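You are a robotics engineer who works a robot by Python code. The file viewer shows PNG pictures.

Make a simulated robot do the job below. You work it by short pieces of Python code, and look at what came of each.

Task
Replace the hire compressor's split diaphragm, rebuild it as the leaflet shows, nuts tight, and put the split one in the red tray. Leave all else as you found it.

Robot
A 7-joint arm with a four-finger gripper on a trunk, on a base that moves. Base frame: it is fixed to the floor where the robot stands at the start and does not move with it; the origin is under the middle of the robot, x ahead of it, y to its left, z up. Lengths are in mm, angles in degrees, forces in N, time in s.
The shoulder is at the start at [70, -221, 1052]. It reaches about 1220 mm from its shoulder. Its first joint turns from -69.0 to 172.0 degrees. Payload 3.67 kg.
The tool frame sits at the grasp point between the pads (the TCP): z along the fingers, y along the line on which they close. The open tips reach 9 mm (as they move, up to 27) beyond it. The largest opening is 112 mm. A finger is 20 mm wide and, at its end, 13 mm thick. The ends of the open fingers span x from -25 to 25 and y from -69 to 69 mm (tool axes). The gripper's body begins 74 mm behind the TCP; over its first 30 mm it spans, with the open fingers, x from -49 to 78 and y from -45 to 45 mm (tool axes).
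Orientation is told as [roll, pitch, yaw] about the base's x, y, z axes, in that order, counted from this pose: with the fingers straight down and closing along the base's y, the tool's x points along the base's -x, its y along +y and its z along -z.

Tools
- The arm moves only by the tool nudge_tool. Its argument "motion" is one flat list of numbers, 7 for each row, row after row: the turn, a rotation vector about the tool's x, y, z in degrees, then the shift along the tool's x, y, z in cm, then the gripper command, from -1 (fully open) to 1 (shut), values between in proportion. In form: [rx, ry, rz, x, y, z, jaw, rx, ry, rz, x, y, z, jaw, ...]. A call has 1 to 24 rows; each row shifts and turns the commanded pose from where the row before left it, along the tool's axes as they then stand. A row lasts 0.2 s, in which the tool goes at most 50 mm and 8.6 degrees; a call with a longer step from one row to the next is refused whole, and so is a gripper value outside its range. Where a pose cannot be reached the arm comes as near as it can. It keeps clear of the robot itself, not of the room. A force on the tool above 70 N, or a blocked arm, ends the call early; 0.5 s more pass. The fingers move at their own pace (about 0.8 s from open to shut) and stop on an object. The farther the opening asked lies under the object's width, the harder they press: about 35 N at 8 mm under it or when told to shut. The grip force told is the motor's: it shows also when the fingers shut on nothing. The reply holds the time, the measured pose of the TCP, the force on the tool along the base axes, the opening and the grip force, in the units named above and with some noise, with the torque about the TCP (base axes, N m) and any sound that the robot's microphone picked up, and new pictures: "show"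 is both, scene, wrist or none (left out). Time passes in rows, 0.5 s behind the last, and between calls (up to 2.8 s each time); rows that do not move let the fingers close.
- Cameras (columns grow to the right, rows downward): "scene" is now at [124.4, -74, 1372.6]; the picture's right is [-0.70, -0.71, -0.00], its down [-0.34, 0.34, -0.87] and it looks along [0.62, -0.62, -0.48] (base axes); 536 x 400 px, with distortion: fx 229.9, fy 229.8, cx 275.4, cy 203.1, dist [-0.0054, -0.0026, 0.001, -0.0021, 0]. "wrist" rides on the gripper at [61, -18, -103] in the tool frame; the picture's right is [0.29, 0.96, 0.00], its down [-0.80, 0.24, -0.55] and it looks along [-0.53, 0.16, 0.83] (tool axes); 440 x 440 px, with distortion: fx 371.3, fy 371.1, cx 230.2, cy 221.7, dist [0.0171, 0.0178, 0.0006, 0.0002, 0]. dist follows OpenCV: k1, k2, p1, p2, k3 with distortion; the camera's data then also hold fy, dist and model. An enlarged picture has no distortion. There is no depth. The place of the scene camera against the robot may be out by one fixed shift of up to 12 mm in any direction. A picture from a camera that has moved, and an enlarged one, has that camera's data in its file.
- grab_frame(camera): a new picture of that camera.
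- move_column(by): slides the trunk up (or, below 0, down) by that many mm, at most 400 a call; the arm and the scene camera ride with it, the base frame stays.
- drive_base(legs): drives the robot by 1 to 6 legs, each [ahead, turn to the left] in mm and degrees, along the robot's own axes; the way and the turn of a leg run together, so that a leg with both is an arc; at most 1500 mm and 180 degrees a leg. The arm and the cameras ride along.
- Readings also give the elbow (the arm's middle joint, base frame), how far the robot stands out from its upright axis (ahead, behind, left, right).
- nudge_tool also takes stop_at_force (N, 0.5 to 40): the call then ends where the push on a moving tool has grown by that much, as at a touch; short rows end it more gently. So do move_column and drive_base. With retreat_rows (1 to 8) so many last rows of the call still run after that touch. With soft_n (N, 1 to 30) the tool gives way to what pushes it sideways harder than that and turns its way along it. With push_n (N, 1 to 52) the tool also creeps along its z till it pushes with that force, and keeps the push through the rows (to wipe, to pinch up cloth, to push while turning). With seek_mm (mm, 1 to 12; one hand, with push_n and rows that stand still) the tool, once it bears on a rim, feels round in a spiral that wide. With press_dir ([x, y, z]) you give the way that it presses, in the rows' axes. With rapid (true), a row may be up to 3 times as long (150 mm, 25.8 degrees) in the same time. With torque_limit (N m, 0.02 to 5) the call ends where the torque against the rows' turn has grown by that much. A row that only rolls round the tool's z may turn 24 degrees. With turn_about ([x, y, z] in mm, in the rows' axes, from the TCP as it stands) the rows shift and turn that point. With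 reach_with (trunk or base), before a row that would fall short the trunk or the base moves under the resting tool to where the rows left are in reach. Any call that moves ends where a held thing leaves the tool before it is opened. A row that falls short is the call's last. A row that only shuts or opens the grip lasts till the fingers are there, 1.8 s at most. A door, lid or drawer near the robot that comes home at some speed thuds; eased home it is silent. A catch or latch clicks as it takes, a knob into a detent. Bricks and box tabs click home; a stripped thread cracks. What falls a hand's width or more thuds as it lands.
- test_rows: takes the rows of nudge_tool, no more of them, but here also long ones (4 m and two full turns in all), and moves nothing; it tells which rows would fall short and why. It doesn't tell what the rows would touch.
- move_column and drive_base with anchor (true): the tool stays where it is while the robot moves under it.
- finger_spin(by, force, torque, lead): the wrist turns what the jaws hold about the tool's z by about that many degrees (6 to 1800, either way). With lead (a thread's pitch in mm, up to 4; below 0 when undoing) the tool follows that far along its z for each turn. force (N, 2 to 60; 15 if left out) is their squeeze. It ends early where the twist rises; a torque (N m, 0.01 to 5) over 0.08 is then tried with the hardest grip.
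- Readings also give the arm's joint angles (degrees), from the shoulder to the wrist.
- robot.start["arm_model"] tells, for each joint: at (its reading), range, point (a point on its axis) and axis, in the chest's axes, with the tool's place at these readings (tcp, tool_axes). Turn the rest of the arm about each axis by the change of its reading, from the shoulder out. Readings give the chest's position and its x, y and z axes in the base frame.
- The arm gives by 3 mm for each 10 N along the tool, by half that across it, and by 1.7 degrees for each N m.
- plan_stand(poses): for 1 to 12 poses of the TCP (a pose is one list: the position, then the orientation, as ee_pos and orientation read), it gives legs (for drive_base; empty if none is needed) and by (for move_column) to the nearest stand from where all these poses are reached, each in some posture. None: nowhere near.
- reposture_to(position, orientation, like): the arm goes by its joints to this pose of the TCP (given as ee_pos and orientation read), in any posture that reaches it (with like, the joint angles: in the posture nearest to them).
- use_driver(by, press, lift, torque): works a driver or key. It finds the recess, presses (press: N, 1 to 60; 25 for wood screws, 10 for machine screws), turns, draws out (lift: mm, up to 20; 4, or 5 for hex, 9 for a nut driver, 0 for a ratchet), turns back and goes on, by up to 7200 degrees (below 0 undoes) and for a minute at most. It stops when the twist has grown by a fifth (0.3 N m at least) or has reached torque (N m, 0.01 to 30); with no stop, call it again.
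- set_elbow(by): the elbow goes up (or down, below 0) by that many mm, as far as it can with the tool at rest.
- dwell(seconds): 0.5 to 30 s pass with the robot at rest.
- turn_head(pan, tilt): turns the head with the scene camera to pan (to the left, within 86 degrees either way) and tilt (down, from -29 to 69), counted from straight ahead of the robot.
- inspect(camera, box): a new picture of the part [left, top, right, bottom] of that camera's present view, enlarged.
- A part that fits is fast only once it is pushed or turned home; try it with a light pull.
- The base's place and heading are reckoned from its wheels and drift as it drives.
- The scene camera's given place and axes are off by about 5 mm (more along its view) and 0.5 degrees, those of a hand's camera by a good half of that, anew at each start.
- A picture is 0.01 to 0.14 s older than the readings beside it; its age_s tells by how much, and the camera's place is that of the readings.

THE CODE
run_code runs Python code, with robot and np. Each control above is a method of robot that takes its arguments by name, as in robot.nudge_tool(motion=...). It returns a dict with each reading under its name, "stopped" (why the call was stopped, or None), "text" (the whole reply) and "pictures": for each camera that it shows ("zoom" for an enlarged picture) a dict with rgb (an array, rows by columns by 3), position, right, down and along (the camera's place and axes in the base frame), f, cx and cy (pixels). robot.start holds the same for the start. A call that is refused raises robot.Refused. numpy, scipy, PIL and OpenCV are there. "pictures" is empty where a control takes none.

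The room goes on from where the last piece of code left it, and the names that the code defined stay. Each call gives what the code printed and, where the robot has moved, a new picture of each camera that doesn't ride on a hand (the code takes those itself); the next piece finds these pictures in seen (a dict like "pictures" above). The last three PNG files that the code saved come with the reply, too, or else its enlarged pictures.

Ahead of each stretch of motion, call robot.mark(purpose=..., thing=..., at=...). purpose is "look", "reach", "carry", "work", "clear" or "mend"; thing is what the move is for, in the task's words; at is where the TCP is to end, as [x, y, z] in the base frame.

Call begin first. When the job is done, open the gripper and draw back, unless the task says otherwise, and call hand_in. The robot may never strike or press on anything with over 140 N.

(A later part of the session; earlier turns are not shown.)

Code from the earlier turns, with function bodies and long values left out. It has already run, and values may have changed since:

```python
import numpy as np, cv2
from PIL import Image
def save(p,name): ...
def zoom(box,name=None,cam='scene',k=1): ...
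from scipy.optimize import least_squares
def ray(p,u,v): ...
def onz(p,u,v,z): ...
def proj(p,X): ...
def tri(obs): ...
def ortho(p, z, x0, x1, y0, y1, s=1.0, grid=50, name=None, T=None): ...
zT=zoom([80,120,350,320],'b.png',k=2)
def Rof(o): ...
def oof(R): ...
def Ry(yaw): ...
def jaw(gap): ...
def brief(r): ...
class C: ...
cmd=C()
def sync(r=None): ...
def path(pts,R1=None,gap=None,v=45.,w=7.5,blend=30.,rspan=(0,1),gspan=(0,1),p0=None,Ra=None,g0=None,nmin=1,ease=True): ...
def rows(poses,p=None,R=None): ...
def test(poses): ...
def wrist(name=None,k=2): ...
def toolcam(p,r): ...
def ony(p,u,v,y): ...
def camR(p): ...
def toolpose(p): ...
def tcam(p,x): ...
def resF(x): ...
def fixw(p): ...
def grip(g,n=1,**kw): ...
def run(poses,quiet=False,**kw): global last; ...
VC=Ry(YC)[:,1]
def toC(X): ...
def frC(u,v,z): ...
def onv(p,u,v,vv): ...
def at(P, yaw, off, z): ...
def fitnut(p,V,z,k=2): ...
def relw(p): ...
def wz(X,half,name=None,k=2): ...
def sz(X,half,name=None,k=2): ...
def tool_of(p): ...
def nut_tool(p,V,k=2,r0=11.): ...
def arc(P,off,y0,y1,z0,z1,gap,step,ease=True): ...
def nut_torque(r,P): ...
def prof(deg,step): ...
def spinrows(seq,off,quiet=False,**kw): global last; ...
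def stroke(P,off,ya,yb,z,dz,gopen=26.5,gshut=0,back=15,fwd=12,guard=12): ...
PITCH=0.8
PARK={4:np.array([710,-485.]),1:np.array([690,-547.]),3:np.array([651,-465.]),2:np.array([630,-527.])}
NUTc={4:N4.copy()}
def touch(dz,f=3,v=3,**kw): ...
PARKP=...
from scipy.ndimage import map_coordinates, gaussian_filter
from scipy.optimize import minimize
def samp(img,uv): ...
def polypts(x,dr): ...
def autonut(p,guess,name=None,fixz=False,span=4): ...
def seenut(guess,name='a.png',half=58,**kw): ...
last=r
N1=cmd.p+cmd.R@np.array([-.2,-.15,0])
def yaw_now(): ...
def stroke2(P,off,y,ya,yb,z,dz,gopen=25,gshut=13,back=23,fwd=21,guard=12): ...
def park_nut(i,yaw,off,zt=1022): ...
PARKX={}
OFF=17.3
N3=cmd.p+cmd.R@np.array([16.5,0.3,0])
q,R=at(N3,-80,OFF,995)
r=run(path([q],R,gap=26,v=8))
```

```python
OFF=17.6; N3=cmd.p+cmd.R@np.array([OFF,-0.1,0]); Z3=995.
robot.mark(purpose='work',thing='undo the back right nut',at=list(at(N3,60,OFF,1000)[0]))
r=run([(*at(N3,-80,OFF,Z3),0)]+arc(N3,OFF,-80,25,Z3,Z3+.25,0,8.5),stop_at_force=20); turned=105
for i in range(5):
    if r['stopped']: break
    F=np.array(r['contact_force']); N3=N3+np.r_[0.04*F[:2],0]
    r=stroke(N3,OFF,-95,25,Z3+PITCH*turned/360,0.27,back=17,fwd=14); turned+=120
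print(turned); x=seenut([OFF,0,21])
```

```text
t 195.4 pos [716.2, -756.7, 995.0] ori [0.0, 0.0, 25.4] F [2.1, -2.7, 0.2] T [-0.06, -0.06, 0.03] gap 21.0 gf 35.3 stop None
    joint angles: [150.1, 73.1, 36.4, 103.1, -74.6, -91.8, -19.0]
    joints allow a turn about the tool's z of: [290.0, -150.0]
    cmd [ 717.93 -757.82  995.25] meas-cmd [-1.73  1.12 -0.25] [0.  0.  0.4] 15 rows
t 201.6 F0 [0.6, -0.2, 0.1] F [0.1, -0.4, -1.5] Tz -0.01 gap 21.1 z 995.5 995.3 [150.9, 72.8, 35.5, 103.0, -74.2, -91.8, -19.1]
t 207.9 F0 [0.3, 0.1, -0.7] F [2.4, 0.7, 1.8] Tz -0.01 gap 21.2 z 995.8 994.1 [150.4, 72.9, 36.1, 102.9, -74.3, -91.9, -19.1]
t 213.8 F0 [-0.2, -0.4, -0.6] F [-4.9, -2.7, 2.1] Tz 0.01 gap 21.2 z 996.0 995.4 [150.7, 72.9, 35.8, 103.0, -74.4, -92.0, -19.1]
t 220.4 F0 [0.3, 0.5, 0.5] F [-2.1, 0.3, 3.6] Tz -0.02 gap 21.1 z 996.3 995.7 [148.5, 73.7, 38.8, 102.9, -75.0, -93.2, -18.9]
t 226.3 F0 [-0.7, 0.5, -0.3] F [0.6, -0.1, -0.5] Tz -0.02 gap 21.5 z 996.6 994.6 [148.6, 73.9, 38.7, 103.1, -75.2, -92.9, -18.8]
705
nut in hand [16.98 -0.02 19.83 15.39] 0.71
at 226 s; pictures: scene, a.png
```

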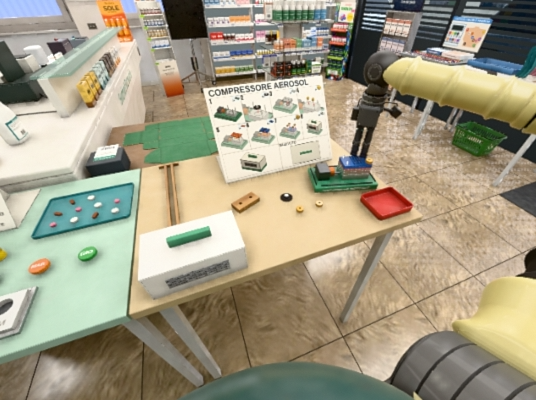

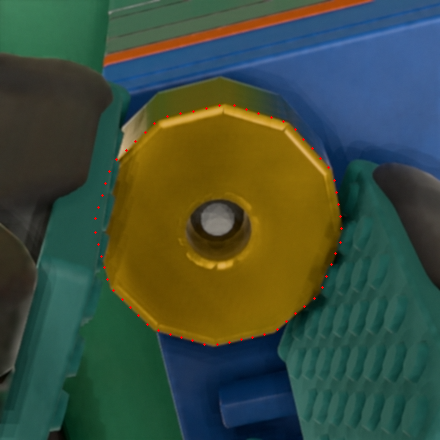

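```python
Z3=995.5
for i in range(6):
    F=np.array(r['contact_force']); N3=N3+np.r_[0.04*F[:2],0]
    yb,dz=(25,.27) if i<5 else (60,3.0)
    r=stroke(N3,OFF,-95,yb,Z3+PITCH*turned/360,dz,back=17,fwd=14); turned+=yb+95
    if r['stopped']: break
print(turned); x=seenut([OFF,0,21])
```

```text
t 231.7 F0 [-0.9, -0.5, 0.4] F [1.7, -2.3, -0.4] Tz -0.06 gap 21.1 z 997.3 995.8 [149.2, 73.6, 38.0, 103.1, -75.0, -92.6, -18.9]
t 237.3 F0 [0.2, -0.5, 0.8] F [-0.2, -4.4, 1.0] Tz -0.01 gap 21.2 z 997.6 995.1 [148.0, 73.9, 39.4, 103.1, -75.4, -93.2, -18.8]
t 243.8 F0 [0.0, -0.1, 0.1] F [-2.3, 0.1, 0.3] Tz -0.04 gap 21.1 z 997.9 994.7 [148.5, 73.8, 38.4, 103.1, -75.3, -92.8, -18.9]
t 249.4 F0 [0.3, 0.0, -0.5] F [-0.9, -3.4, 0.4] Tz -0.01 gap 21.3 z 998.1 996.1 [149.1, 73.6, 38.3, 103.1, -75.1, -92.9, -18.7]
t 255.1 F0 [0.3, -1.1, 0.3] F [-2.3, -3.4, 0.0] Tz -0.03 gap 21.2 z 998.4 996.0 [148.3, 73.9, 39.0, 103.2, -75.3, -93.1, -18.7]
t 262.0 F0 [0.0, -0.4, -0.5] F [-0.7, 0.4, -0.3] Tz -0.01 gap 21.5 z 1001.4 998.9 [148.1, 75.3, 40.6, 104.6, -75.8, -94.2, -52.6]
1460
nut in hand [17.22 -0.04 19.59 14.61] 0.73
at 262 s; pictures: scene, a.png
```

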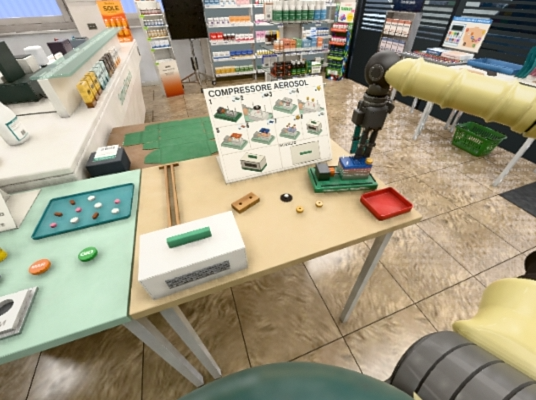

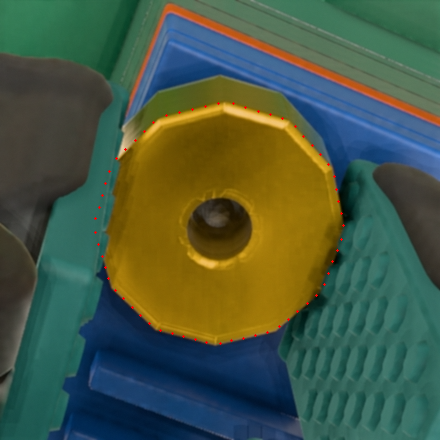

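```python
robot.mark(purpose='carry',thing='the back right nut, to the bench',at=list(at(PARK[3],40,OFF,911)[0]))
r=run(path([cmd.p+[0,0,10]],v=4,ease=False),stop_at_force=6)
assert not r['stopped']
NUTc[3]=N3.copy()
park_nut(3,40,17.2)
N2=N3+40*VC
robot.mark(purpose='reach',thing='the front right nut',at=[N2[0],N2[1],995])
r=run(path([cmd.p+[0,0,115],[N2[0],N2[1],1030],[N2[0],N2[1],1012]],Ry(10),gap=28,blend=[70,14],rspan=(.1,.95)))
x=seenut([0,0,38],'b.png',half=52)
```

```text
t 263.1 pos [707.7, -748.7, 1008.5] ori [-0.1, -0.2, 60.0] F [-0.8, 0.1, -0.3] T [0.0, -0.02, 0.02] gap 21.5 gf 34.4 stop None
    joint angles: [148.8, 74.9, 40.8, 104.2, -75.2, -94.9, -52.6]
    joints allow a turn about the tool's z of: [330.0, -120.0]
    cmd [ 710.55 -750.75 1011.4 ] meas-cmd [-2.85  2.05 -2.9 ] [ 0.12 -0.19 -0.  ] 3 rows
t 267.1 pos [661.4, -451.5, 911.2] ori [0.2, -0.1, 40.1] F [0.2, -0.3, 1.0] T [-0.06, 0.02, -0.02] gap 21.5 gf 34.6 stop stopped in row 4: the force on the tool changed by as much as was asked; the commanded pose now lies on the row's line, as far along as the tool got
    joint angles: [144.8, 63.3, 39.6, 136.4, -73.7, -75.3, 4.1]
    joints allow a turn about the tool's z of: [270.0, -180.0]
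    stopped in row 4: the force on the tool changed by as much as was asked; the commanded pose now lies on the row's line, as far along as the tool got
    cmd [ 664.18 -453.94  911.2 ] meas-cmd [-2.78  2.44  0.  ] [0.22 0.05 0.1 ] 4 rows
nut in hand [16.66  0.42 19.61 14.02] 0.51
t 270.5 pos [667.3, -740.2, 1011.8] ori [0.1, -0.1, 10.0] F [0.2, 0.4, 1.0] T [0.01, 0.01, -0.02] gap 28.5 gf 0.1 stop None
    joint angles: [153.4, 80.5, 40.8, 108.9, -77.1, -100.2, -1.0]
    joints allow a turn about the tool's z of: [170.0, -170.0]
    cmd [ 668.79 -743.33 1012.  ] meas-cmd [-1.49  3.13 -0.2 ] [ 0.12 -0.08  0.  ] 11 rows
nut in hand [-0.82 -0.9  37.19 15.06] 0.81
at 271 s; pictures: scene, a.png, b.png
```

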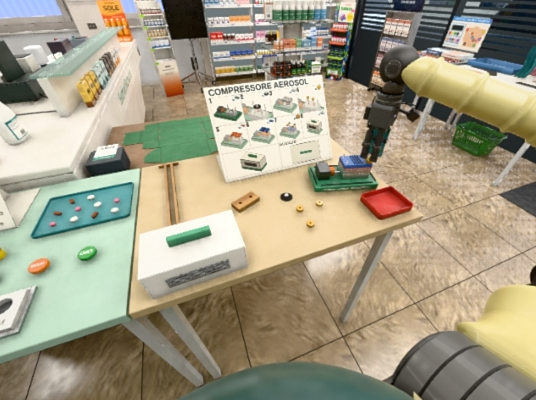

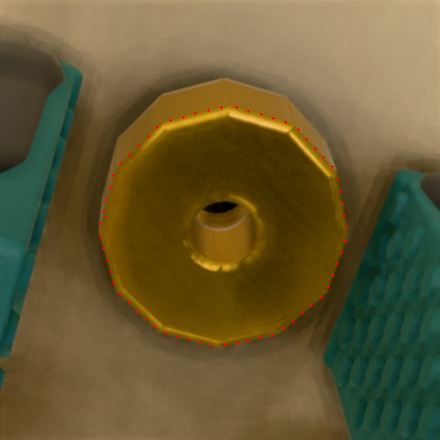

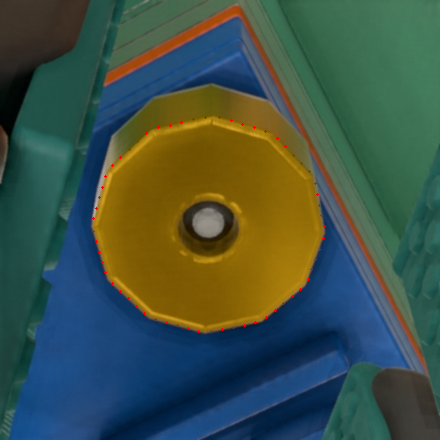

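```python
N2=cmd.p+cmd.R@np.array([-.7,-.9,0]); Z2=995.5
r=run(path([[N2[0],N2[1],Z2]],gap=25,v=8))
x=seenut([0,0,21])
test([(*at(N2,y,0,Z2),25) for y in (90,175,90,0,-90,-155,-90,0,90,175)])
```

```text
t 271.6 pos [667.7, -743.0, 994.6] ori [0.2, -0.1, 10.0] F [-0.2, 0.9, 0.5] T [-0.05, 0.01, -0.02] gap 25.5 gf 0.0 stop None
    joint angles: [152.6, 81.0, 40.0, 109.2, -77.9, -98.9, -1.1]
    joints allow a turn about the tool's z of: [170.0, -170.0]
    cmd [ 669.63 -744.1   995.5 ] meas-cmd [-1.93  1.1  -0.9 ] [ 0.21 -0.06  0.  ] 4 rows
nut in hand [ 0.21  0.93 20.66 15.01] 0.76
every row is in reach
at 272 s; pictures: scene, a.png
```

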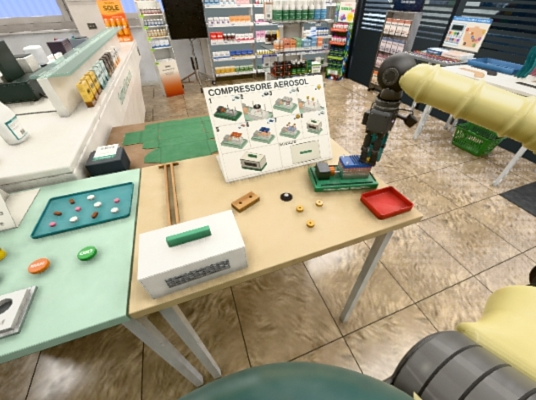

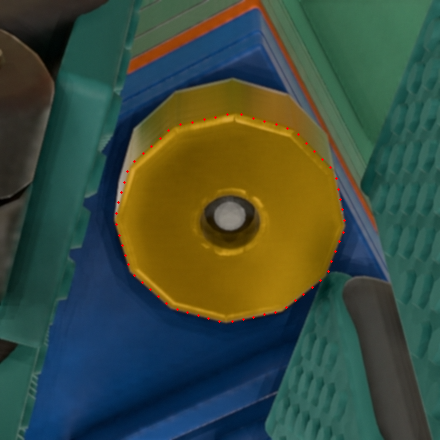

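```python
N2=cmd.p+cmd.R@np.array([.2,.8,0])
robot.mark(purpose='work',thing='undo the front right nut',at=[N2[0],N2[1],1001])
r=run([(*at(N2,10,0,Z2),23)]+[(*at(N2,10,0,Z2),13)]+arc(N2,0,10,30,Z2,Z2,13,7,False)+arc(N2,0,30,175,Z2,Z2+.37,13,18,False),rapid=True,stop_at_force=18); turned=165
for i in range(4):
    if r['stopped']: break
    F=np.array(r['contact_force']); N2=N2+np.r_[0.04*F[:2],0]
    r=stroke2(N2,0,175,-155,175,Z2+PITCH*turned/360,.73+(2.8 if i==3 else 0)); turned+=330
print(turned); x=seenut([0,0,21])
```

```text
t 275.2 pos [666.3, -741.7, 996.2] ori [-0.2, -0.1, 175.2] F [-2.2, 0.4, 0.9] T [-0.07, 0.07, 0.03] gap 18.7 gf 19.9 stop None
    joint angles: [152.0, 80.9, 41.3, 109.1, -77.8, -99.6, -166.2]
    joints allow a turn about the tool's z of: [340.0, 0.0]
    cmd [ 669.3  -743.35  995.87] meas-cmd [-3.    1.65  0.33] [0.21 0.08 0.2 ] 14 rows
t 283.9 F0 [0.6, 0.2, -0.1] F [-2.4, 0.8, 1.3] Tz -0.03 gap 18.9 z 996.6 [667.2, -741.7, 995.2] [156.7, 80.1, 35.4, 109.2, -77.2, -98.0, 163.7] [150.8, 81.1, 42.3, 109.2, -78.1, -99.6, -165.9]
t 292.6 F0 [0.3, -0.3, -0.2] F [-2.3, -0.5, 2.0] Tz 0.02 gap 18.8 z 997.3 [667.1, -741.6, 995.5] [157.0, 79.9, 35.0, 109.2, -77.1, -97.9, 163.8] [151.5, 81.1, 41.8, 109.3, -78.2, -99.5, -165.7]
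t 301.0 F0 [-0.3, -0.5, 0.3] F [-3.5, 4.9, 1.6] Tz -0.03 gap 18.9 z 998.1 [666.8, -742.3, 995.2] [156.9, 79.9, 35.3, 109.2, -77.0, -98.1, 163.9] [151.4, 81.1, 41.7, 109.2, -78.0, -99.5, -166.2]
t 310.2 F0 [-0.2, 0.5, -0.6] F [0.9, 0.1, 0.4] Tz 0.01 gap 18.9 z 1001.6 [664.8, -741.8, 997.3] [157.0, 80.3, 35.4, 109.4, -77.3, -98.0, 163.9] [149.0, 81.6, 44.9, 109.3, -78.5, -100.3, -165.5]
1485
nut in hand [-0.25 -0.09 18.16 13.27] 0.41
at 310 s; pictures: scene, a.png
```

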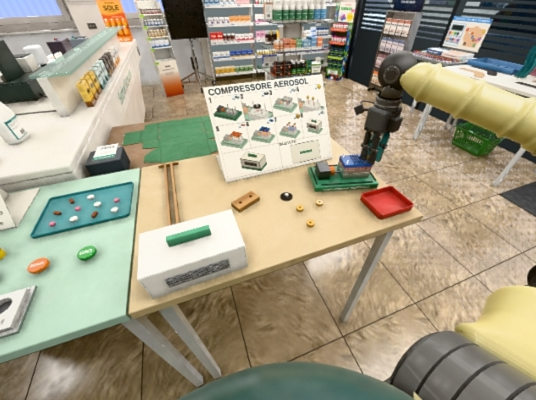

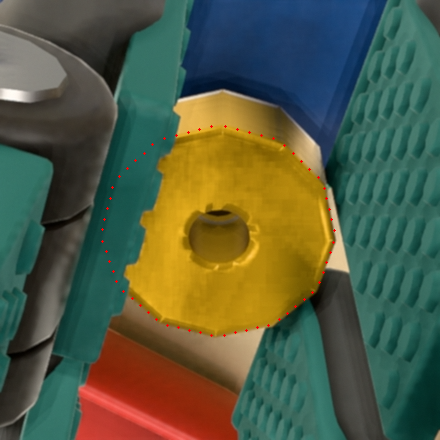

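```python
robot.mark(purpose='carry',thing='the front right nut, to the bench',at=[*PARK[2],909])
r=run(path([cmd.p+[0,0,10]],v=4,ease=False),stop_at_force=6)
assert not r['stopped']
NUTc[2]=N2.copy()
cmd.p=np.array(r['ee_pos'])
def park_nut2(i,yaw,off,zh,zt=1022):
    q,R=at(PARK[i],yaw,off,zh)
    r=run(path([cmd.p+[0,0,zt+6-cmd.p[2]],[q[0],q[1],zt-5],q],R,blend=[12,50],rspan=(.1,.9)),quiet=True)
    r=touch(12,f=2.5)
    assert r['stopped']
    PARKP[i]=(cmd.p.copy(),cmd.R.copy())
    robot.mark(purpose='clear',thing='the nut just set down',at=list(cmd.p+[0,0,30]))
    grip(30,quiet=True)
    x=seenut([off,0,19],'a.png'); PARKX[i]=(cmd.p+cmd.R@x[:3],x,np.array(last['ee_pos']))
park_nut2(2,100,0,916)
zS=sz(frC(35,0,950),24,'b.png')
```

```text
t 311.2 pos [665.8, -742.5, 1007.5] ori [-0.2, -0.1, 174.6] F [-0.7, -0.2, -0.2] T [0.03, -0.01, 0.02] gap 18.9 gf 19.5 stop None
    joint angles: [149.5, 81.2, 45.2, 108.8, -77.9, -101.0, -165.4]
    joints allow a turn about the tool's z of: [340.0, 0.0]
    cmd [ 668.88 -743.12 1011.6 ] meas-cmd [-3.08  0.62 -4.1 ] [ 0.21  0.08 -0.4 ] 3 rows
t 316.2 pos [630.8, -527.0, 910.3] ori [0.0, -0.1, 99.9] F [-0.4, -0.2, 1.1] T [-0.02, 0.02, 0.02] gap 18.9 gf 20.1 stop stopped in row 4: the force on the tool changed by as much as was asked; the commanded pose now lies on the row's line, as far along as the tool got
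    joint angles: [147.7, 76.8, 38.6, 135.0, -78.2, -85.9, -64.0]
    joints allow a turn about the tool's z of: [240.0, -100.0]
    stopped in row 4: the force on the tool changed by as much as was asked; the commanded pose now lies on the row's line, as far along as the tool got
    cmd [ 630.  -527.   910.3] meas-cmd [0.8 0.  0. ] [ 0.1   0.02 -0.1 ] 4 rows
nut in hand [-1.67 -0.12 21.64 14.56] 0.44
at 317 s; pictures: scene, a.png, b.png
```

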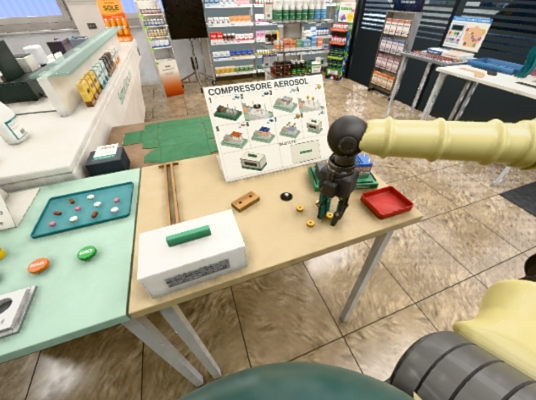

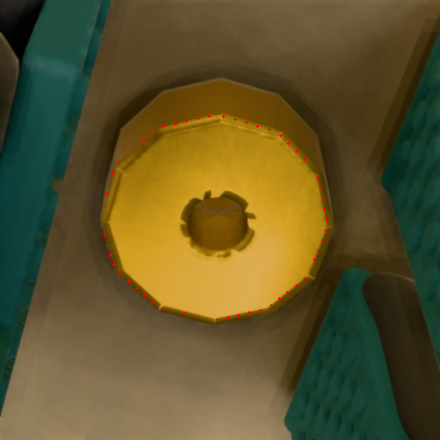

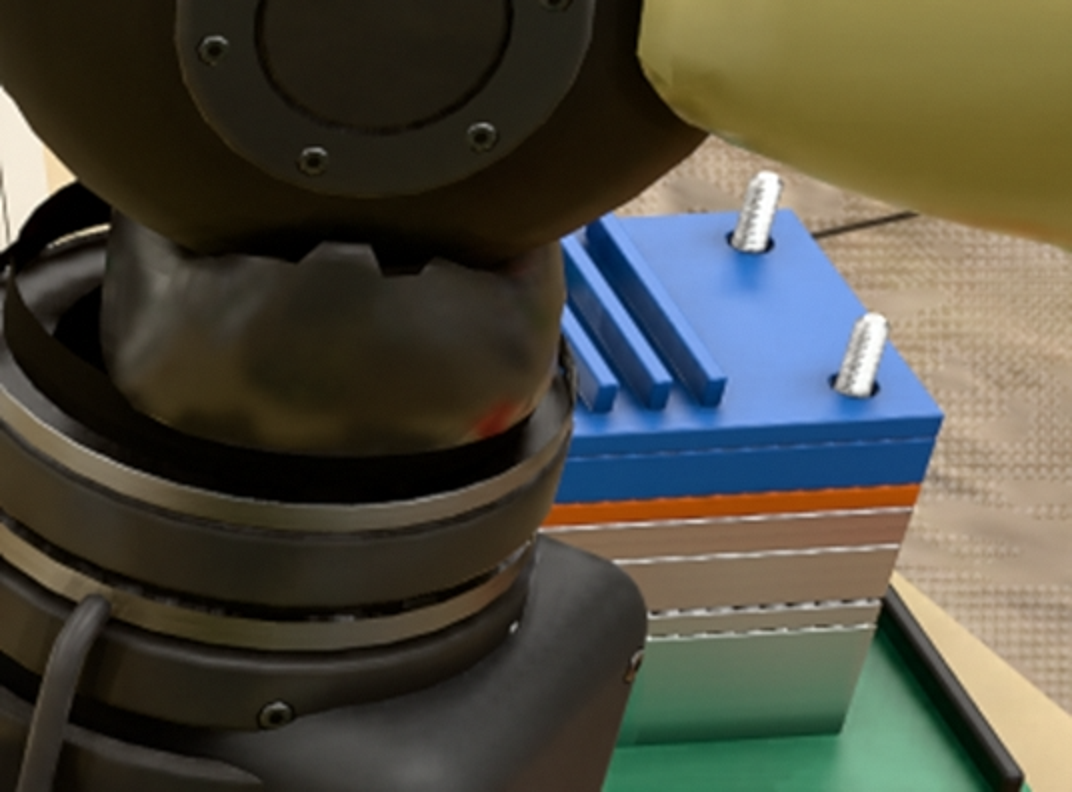

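```python
zL=zoom([190,60,350,190])
def pk(p,X): return proj(p,X)[0]
for n,a,b in [('top left',(358,79),(203,87)),('top right',(725,40),(323.5,73)),('bot left',(421,357),(226,181))]:
    print(n,tri([(zT,a[0]/2,a[1]/2),(seen['scene'],*b)]))
print(last['elbow'],last['chest position'])
zR2=zoom([125,152,225,228],'a.png',k=2)
```

```text
top left (array([1106.2, -436.8, 1144.3]), [1.3, 1.3])
top right (array([ 945.6, -806.7, 1156. ]), [2.5, 2.5])
bot left (array([ 971. , -390.7,  884.6]), [2.9, 2.9])
[221.7, -779.0, 1159.3] [263.1, -38.7, 1052.5]
at 317 s; pictures: a.png
```

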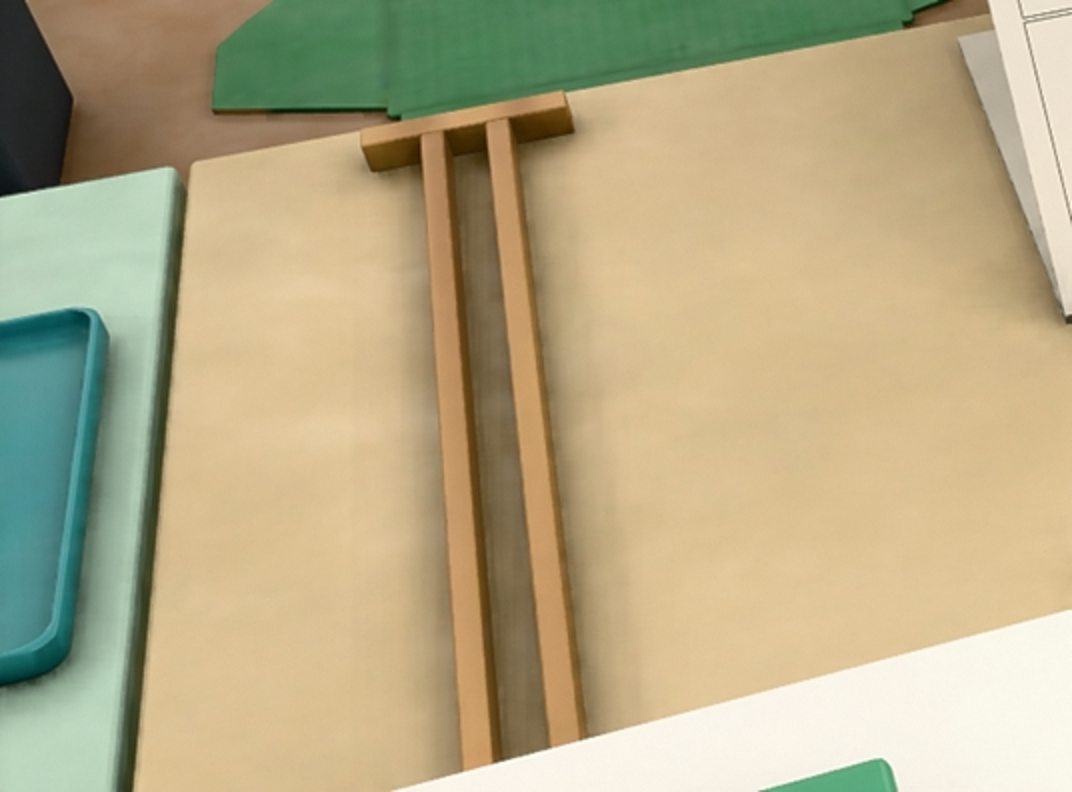

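```python
a=onz(zR2,465/2,127/2,894); b=onz(zR2,522/2,755/2,894); print(a,b,np.degrees(np.arctan2(*(a-b)[[1,0]])))
print([np.linalg.norm(onz(zR2,u1/2,v1/2,894)-onz(zR2,u2/2,v2/2,894)) for u1,v1,u2,v2 in [(463,770,581,739),(463,770,493,762)]])
SC=np.array([704.2,-724.5,0])
robot.mark(purpose='reach',thing='the blue head',at=[SC[0],SC[1],978])
r=run(path([cmd.p+[0,0,115],SC+[0,0,1035],SC+[0,0,1012]],Ry(55.2),gap=70,blend=[70,18],rspan=(.1,.9),gspan=(.2,.8)))
Wh=wrist('a.png')
```

```text
[1187.38 -281.68  894.  ] [ 882.17 -178.15  894.  ] -18.737734804447516
[np.float64(29.14110808737407), np.float64(7.339671597509041)]
t 319.7 pos [704.2, -723.2, 1010.1] ori [0.2, -0.2, 54.9] F [-0.8, -0.3, -0.5] T [0.01, -0.02, 0.01] gap 69.5 gf 0.2 stop None
    joint angles: [151.8, 73.9, 38.1, 107.0, -73.6, -94.2, -44.7]
    joints allow a turn about the tool's z of: [220.0, -120.0]
    cmd [ 704.2 -724.5 1012. ] meas-cmd [ 0.   1.3 -1.9] [ 0.28  0.05 -0.3 ] 10 rows
at 320 s; pictures: scene, a.png
```

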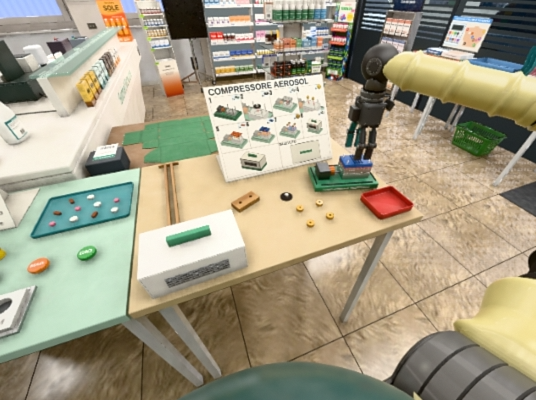

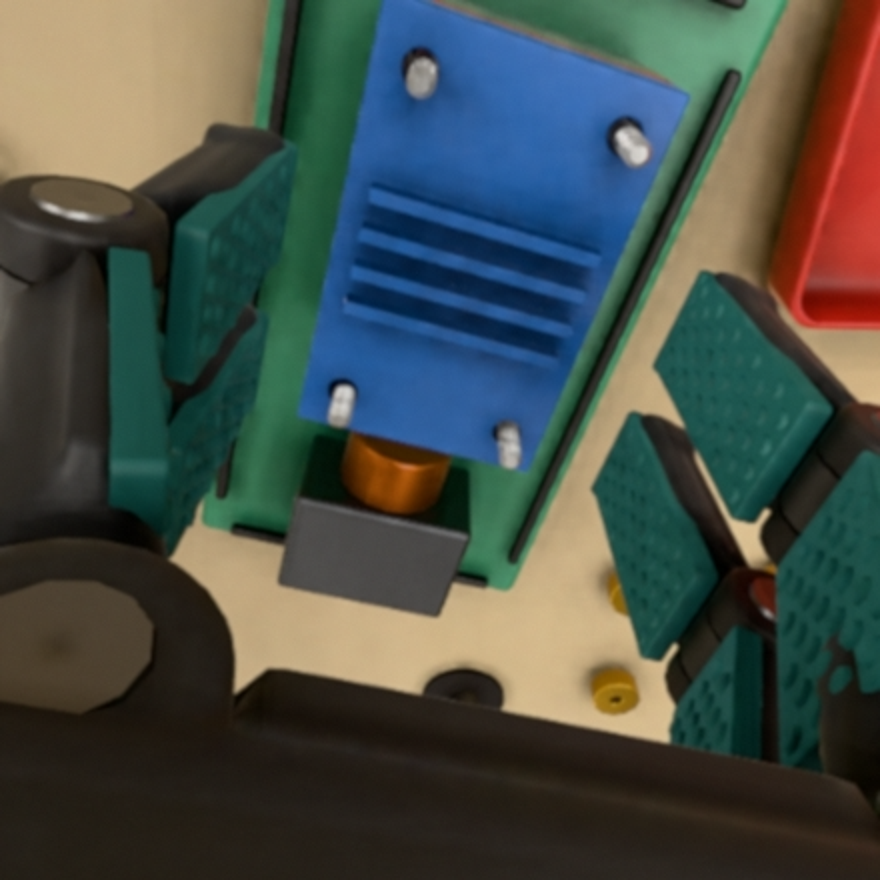

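```python
def rect_pts(x,L=90,Wd=56):
    c,s=np.cos(np.radians(x[3])),np.sin(np.radians(x[3]))
    return lambda P: np.c_[x[0]+c*P[:,0]-s*P[:,1],x[1]+s*P[:,0]+c*P[:,1],x[2]+(P[:,2] if P.shape[1]>2 else 0*P[:,0])]
def fitpts(p,model,px,k=2,z0=40):
    q=tool_of(p); model=np.array(model,float); px=np.array(px,float)/k
    s=least_squares(lambda x:(proj(q,rect_pts(x)(model))-px).ravel(),[0,0,z0,0]); return s.x,np.abs(s.fun).max().round(2)
def autorect(p,guess,chan,L=90,Wd=56,name=None,sides=(0,1,2,3),fixz=False,scale=50):
    q=tool_of(p); img=gaussian_filter(p['rgb'].astype(float),(.6,.6,0)); Y=chan(img)[...,None]
    tx=np.linspace(-L/2+1,L/2-1,45); ty=np.linspace(-Wd/2+1,Wd/2-1,28)
    def pts(d):
        S=[np.c_[tx,0*tx+Wd/2+d],np.c_[tx,0*tx-Wd/2-d],np.c_[0*ty+L/2+d,ty],np.c_[0*ty-L/2-d,ty]]
        return np.concatenate([S[i] for i in sides])
    def sc(x,d):
        if fixz: x=np.r_[x[:2],guess[2],x[3]]
        f=rect_pts(x); a=samp(Y,proj(q,f(pts(-d)))); b=samp(Y,proj(q,f(pts(d))))
        return -np.tanh((a-b)/scale).mean()
    x=np.array(guess,float)
    for d in (1.5,.7,.3):
        s=minimize(sc,x,args=(d,),method='Nelder-Mead',options=dict(initial_simplex=x+np.vstack([np.zeros(4),np.diag([d,d,1.5*d,d])]),xatol=.01,fatol=.0005)); x=s.x
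    if fixz: x[2]=guess[2]
    if name:
        im=np.array(Image.fromarray(p['rgb']).resize((660,660),Image.BICUBIC))
        for u,v in proj(q,rect_pts(x)(pts(0))): cv2.circle(im,(int(round((u+.5)*1.5-.5)),int(round((v+.5)*1.5-.5))),1,(255,0,0),-1)
        Image.fromarray(im).save(name)
    return x,round(-s.fun,2)
BLUE=lambda im: im[...,2]-(im[...,0]+im[...,1])/2
ORANGE=lambda im: im[...,0]-(im[...,2]+im[...,1])/2
print(fitpts(Wh,[(45,28),(-45,28),(-45,-28)],[(688,96),(531,472),(299,416)]))
print(autorect(Wh,[0,0,49,0],BLUE,name='a.png'))
T=tool_of(Wh); print([ony(T,u/2,v/2,s*34.75) for u,v,s in [(703,271,1),(655,366,1),(630,412,1),(592,487,1),(298,146,-1)]])
```

```text
(array([ 2.06,  0.69, 49.97, -0.12]), np.float64(2.79))
(array([ 3.  , -0.55, 46.42, -0.02]), np.float64(0.46))
[array([24.84, 34.75, 21.65]), array([ 5.86, 34.75, 21.63]), array([-4.99, 34.75, 22.41]), array([-24.05,  34.75,  22.58]), array([ 24.94, -34.75,  21.36])]
at 320 s; pictures: a.png
```

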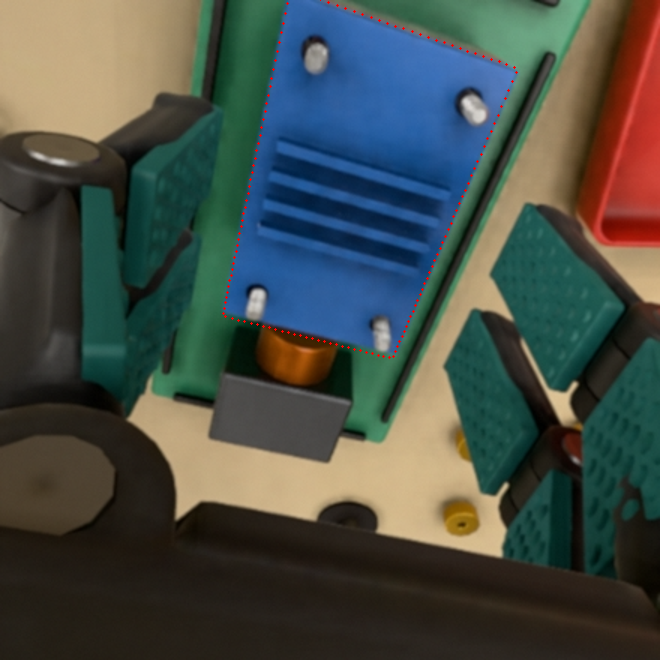

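```python
zh1=zoom([185,0,355,110],'a.png',cam='wrist',k=2); zh2=zoom([135,150,285,260],'b.png',cam='wrist',k=2)
```

```text
at 320 s; pictures: a.png, b.png
```

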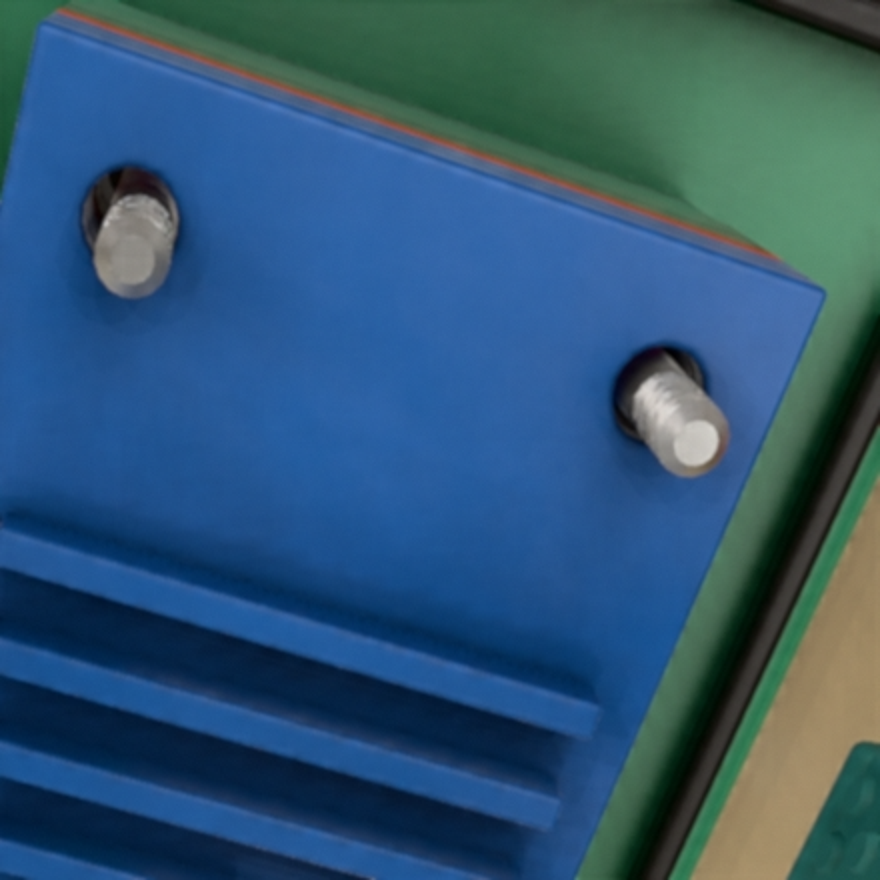

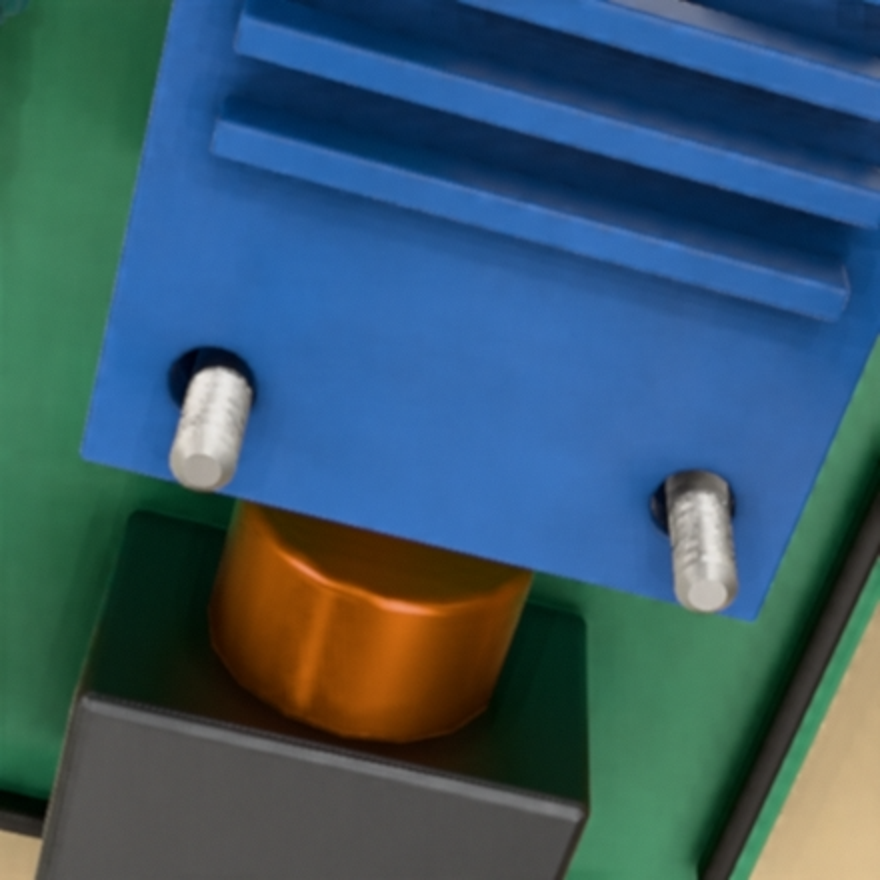

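```python
def fitmulti(obs,z0=40):
    def f(x): return np.concatenate([(proj(tool_of(p),rect_pts(x)(np.array([m],float)))[0]-np.array(uv)/2)*371/p['f'] for p,m,uv in obs])
    s=least_squares(f,[0,0,z0,0]); return s.x,np.abs(s.fun).max().round(2)
print('studs',fitmulti([(zh1,(35,-20),(132,263)),(zh1,(35,20),(696,443)),(zh2,(-35,-20),(203,470)),(zh2,(-35,20),(707,594))]))
H=[(zh1,(130,214)),(zh1,(661,394)),(zh2,(212,384)),(zh2,(693,506))]
xh,e=fitmulti([(p,m,uv) for (p,uv),m in zip(H,[(35,-20),(35,20),(-35,-20),(-35,20)])]); print('holes',xh,e)
print([onz(tool_of(p),u/2,v/2,xh[2])[:2] for p,(u,v) in [(zh1,(38,21)),(zh1,(826,291)),(zh2,(81,458)),(zh2,(755,621))]])
print(np.linalg.norm(onz(tool_of(zh1),81/2,214/2,xh[2])-onz(tool_of(zh1),179/2,214/2,xh[2])))
```

```text
studs (array([ 1.36,  1.18, 38.51, -0.2 ]), np.float64(0.3))
holes [ 2.5   0.12 48.99 -0.05] 0.39
[array([ 46.93, -28.82]), array([47.12, 28.52]), array([-42.41, -28.46]), array([-41.77,  28.83])]
6.824684170289813
at 320 s; pictures: none, as the robot has not moved
```

```python
PL,PW=89.4,57.4
q=cmd.p+cmd.R@np.array([1.8,0.3,33.8])
r=run(path([q+[0,0,12],q],gap=65,v=12,blend=8))
Wh2=wrist(); xh,f=autorect(Wh2,[0,0,15.5,0],BLUE,PL,PW,name='a.png',sides=(0,1,2,3)); print(xh,f)
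sz(SC+[0,0,958],20,'b.png');
```

```text
t 321.0 pos [703.0, -725.1, 974.1] ori [0.3, -0.3, 54.9] F [-0.1, -0.2, 0.3] T [0.04, 0.01, 0.0] gap 65.9 gf 0.1 stop None
    joint angles: [150.6, 75.1, 36.5, 108.2, -75.5, -91.7, -44.6]
    joints allow a turn about the tool's z of: [220.0, -120.0]
    cmd [ 702.93 -725.81  978.2 ] meas-cmd [ 0.07  0.71 -4.1 ] [ 0.42  0.07 -0.3 ] 5 rows
[ 1.02 -0.35 13.37 -0.04] 0.57
at 321 s; pictures: scene, a.png, b.png
```

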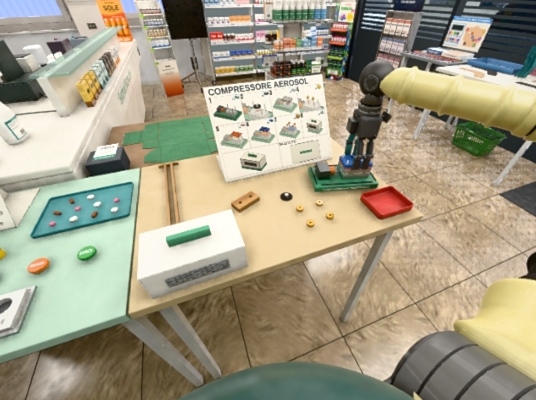

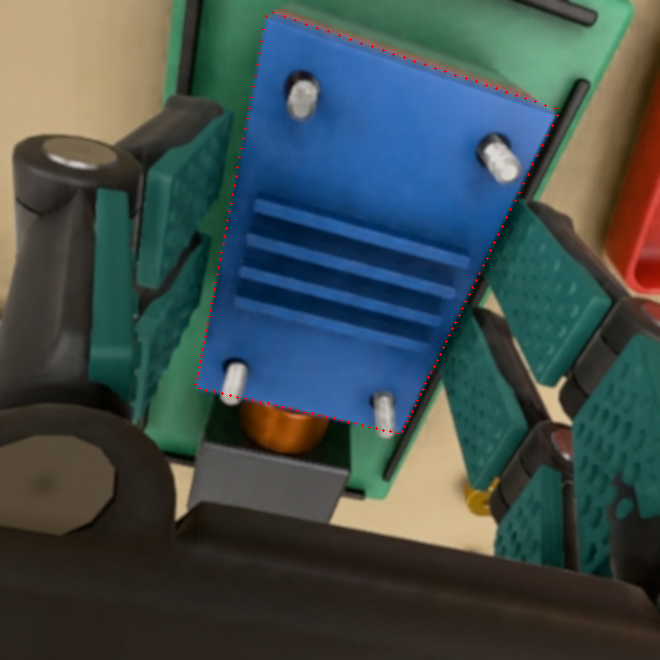

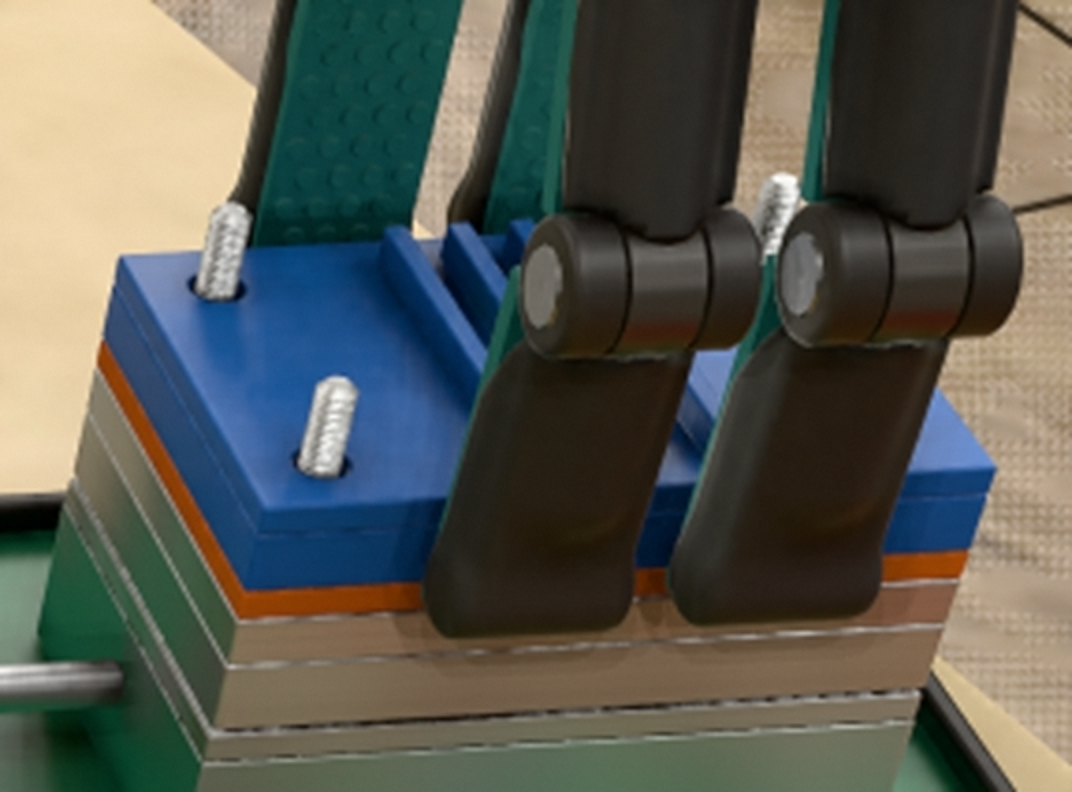

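```python
q=cmd.p+cmd.R@np.array([0.3,-0.2,-2.5])
r=run([(q,cmd.R,62),(q,cmd.R,62),(q,cmd.R,51),(q,cmd.R,51),(q,cmd.R,51)])
Wh3=wrist(); xh,f=autorect(Wh3,[0,0,15.5,0],BLUE,PL,PW,name='a.png'); print(xh,f)
sz(SC+[0,0,958],20,'b.png',k=1);
```

```text
t 322.4 pos [703.8, -726.0, 978.6] ori [0.3, -0.3, 54.9] F [-1.4, -0.2, 2.1] T [-0.06, 0.03, -0.04] gap 57.7 gf 27.6 stop None
    mean force: [-0.08, -0.09, 1.16]
    joint angles: [150.7, 75.0, 36.5, 108.0, -75.2, -91.9, -44.7]
    joints allow a turn about the tool's z of: [220.0, -120.0]
    cmd [ 702.92 -726.17  980.7 ] meas-cmd [ 0.88  0.17 -2.1 ] [ 0.42  0.07 -0.3 ] 5 rows
[ 0.88 -0.24 16.88  0.  ] 0.53
at 322 s; pictures: scene, a.png, b.png
```

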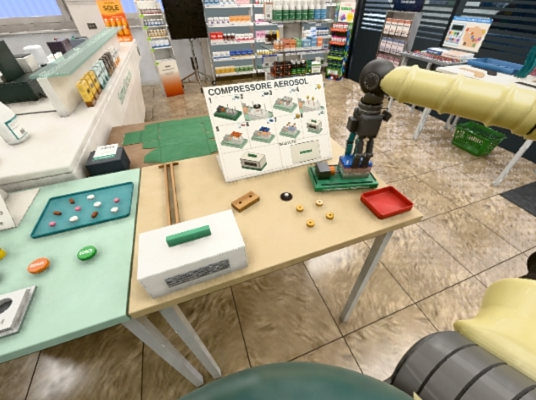

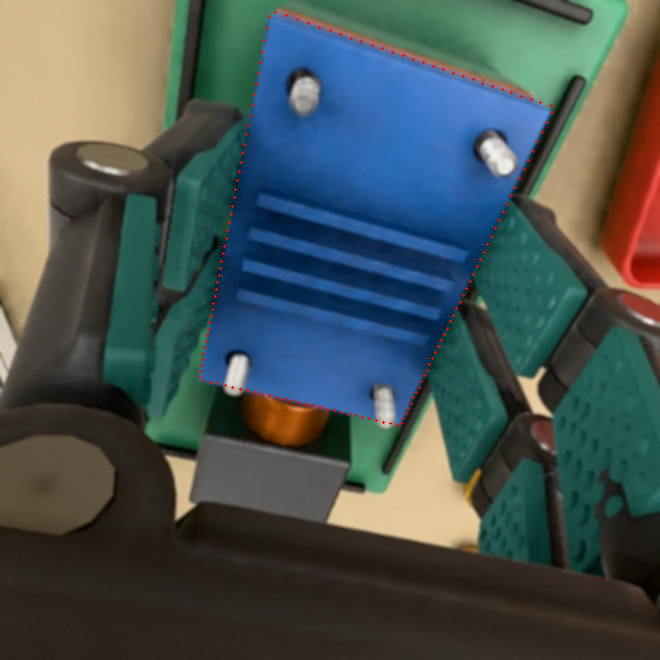

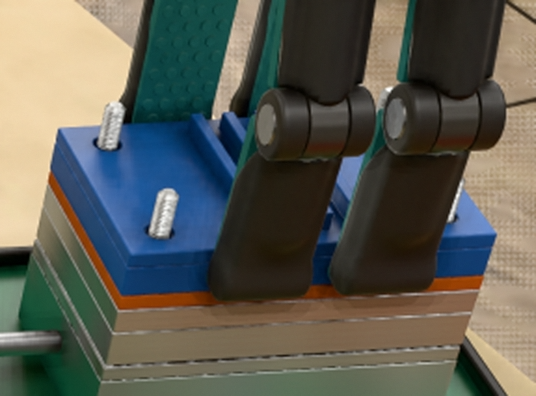

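```python
NV=np.array([.947,-.321,0]); MV=np.array([.321,.947,0]); YR=-18.7
RK0=np.array([875.5,-175.9,0]); SLOT={k:RK0+NV*s for k,s in (('plate',60),('gasket',165),('head',270))}
REF={'head':dict(pic=Wh3,x=xh,meas=np.array(last['ee_pos']),cmd=cmd.p.copy(),ori=last['orientation'])}
robot.mark(purpose='carry',thing='the blue head, to the rack',at=list(SLOT['head']+[0,0,921]))
r=run(path([cmd.p+[0,0,30]],v=5),stop_at_force=10)
sz(SC+[0,0,965],24,'b.png',k=1);
```

```text
t 324.5 pos [703.8, -724.8, 1008.8] ori [0.3, -0.3, 54.9] F [0.7, -0.1, -0.9] T [0.0, 0.02, 0.03] gap 57.7 gf 27.4 stop None
    joint angles: [152.5, 73.9, 37.2, 106.9, -73.3, -94.0, -45.0]
    joints allow a turn about the tool's z of: [220.0, -120.0]
    cmd [ 702.92 -726.17 1010.7 ] meas-cmd [ 0.88  1.37 -1.9 ] [ 0.42  0.07 -0.3 ] 8 rows
at 325 s; pictures: scene, b.png
```

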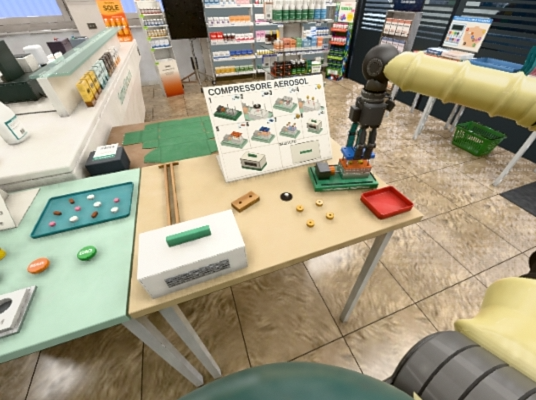

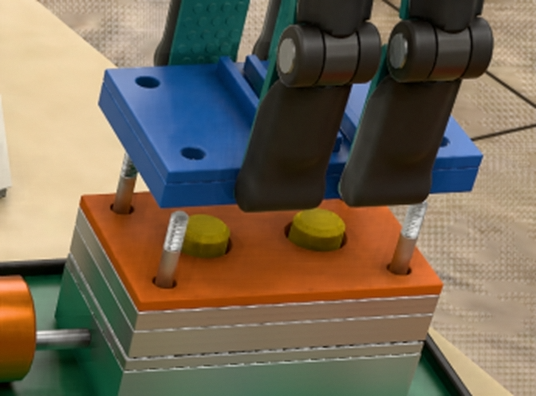

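```python
WP=NV*945+MV*30
def to_rack(slot,z,zt=1020,gap=None):
    S=SLOT[slot]
    pts=[cmd.p+[0,0,zt-cmd.p[2]]+[3,8,0]] if zt-cmd.p[2]>4 else []
    if slot!='plate': pts+=[WP+[0,0,zt-10]]
    bl=([10] if zt-cmd.p[2]>4 else [])+([110] if slot!='plate' else [])+[35]
    pts+=[S+[0,0,z+45 if slot!='plate' else z+65],S+[0,0,z]]
    return path(pts,Ry(YR),gap=gap,blend=bl,rspan=(.05,.8))
ps=to_rack('head',936); print(len(ps)); test(ps)
r=run(ps); print(r['elbow'])
Wr=wrist('a.png'); sz(SLOT['head']+[0,0,900],26,'b.png',k=1);
```

```text
19
every row is in reach
t 329.4 pos [1133.6, -264.8, 933.9] ori [0.2, 0.0, -18.9] F [-0.3, 0.2, -0.8] T [0.03, 0.0, 0.01] gap 57.7 gf 28.5 stop None
    joint angles: [119.3, 7.1, 47.2, 67.8, -45.9, -71.1, 44.0]
    joints allow a turn about the tool's z of: [150.0, -220.0]
    cmd [1131.19 -262.57  936.  ] meas-cmd [ 2.41 -2.23 -2.1 ] [ 0.19 -0.06 -0.2 ] 19 rows
[701.0, -438.1, 1286.4]
at 329 s; pictures: scene, a.png, b.png
```

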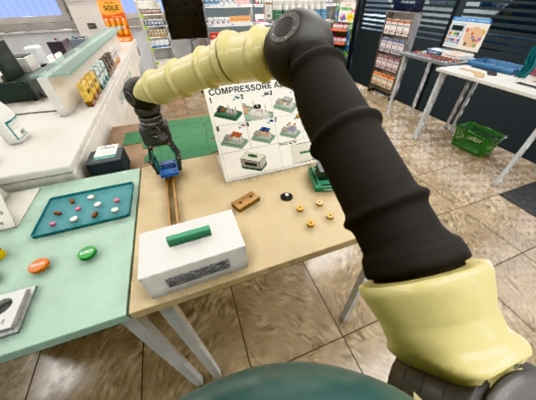

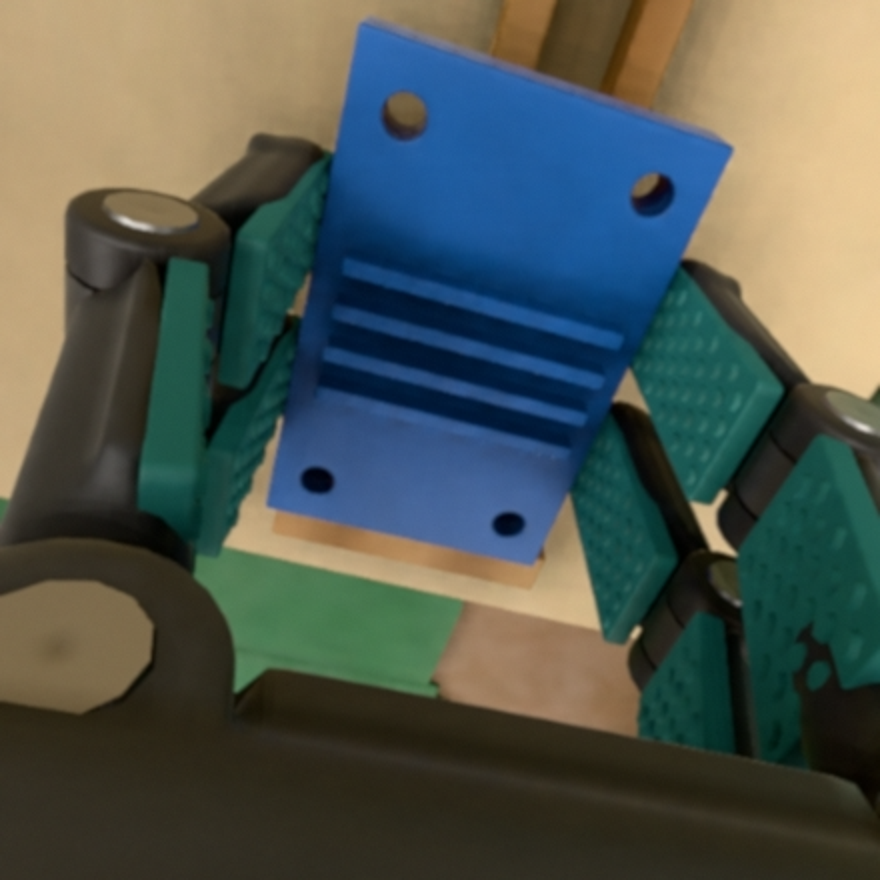

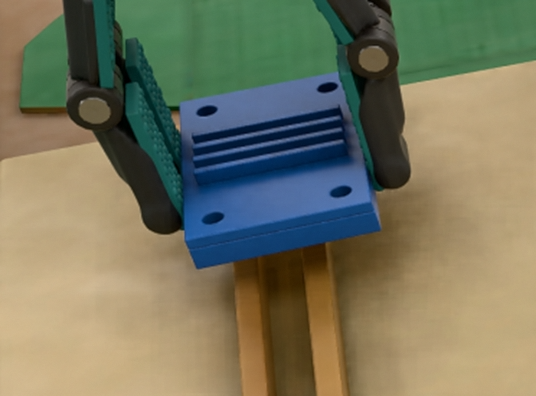

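```python
T=tool_of(Wr)
for z in (40,43,46): print(z,[onz(T,u/2,v/2,z)[:2] for u,v in [(497,30),(690,10),(272,531),(531,588)]])
```

```text
40 [array([47.48, -9.03]), array([59.02, 20.06]), array([-71.28, -28.12]), array([-70.78,  39.51])]
43 [array([47.28, -8.86]), array([59.06, 20.86]), array([-74.02, -28.35]), array([-73.51,  40.72])]
46 [array([47.07, -8.68]), array([59.1 , 21.65]), array([-76.77, -28.58]), array([-76.24,  41.93])]
at 329 s; pictures: none, as the robot has not moved
```

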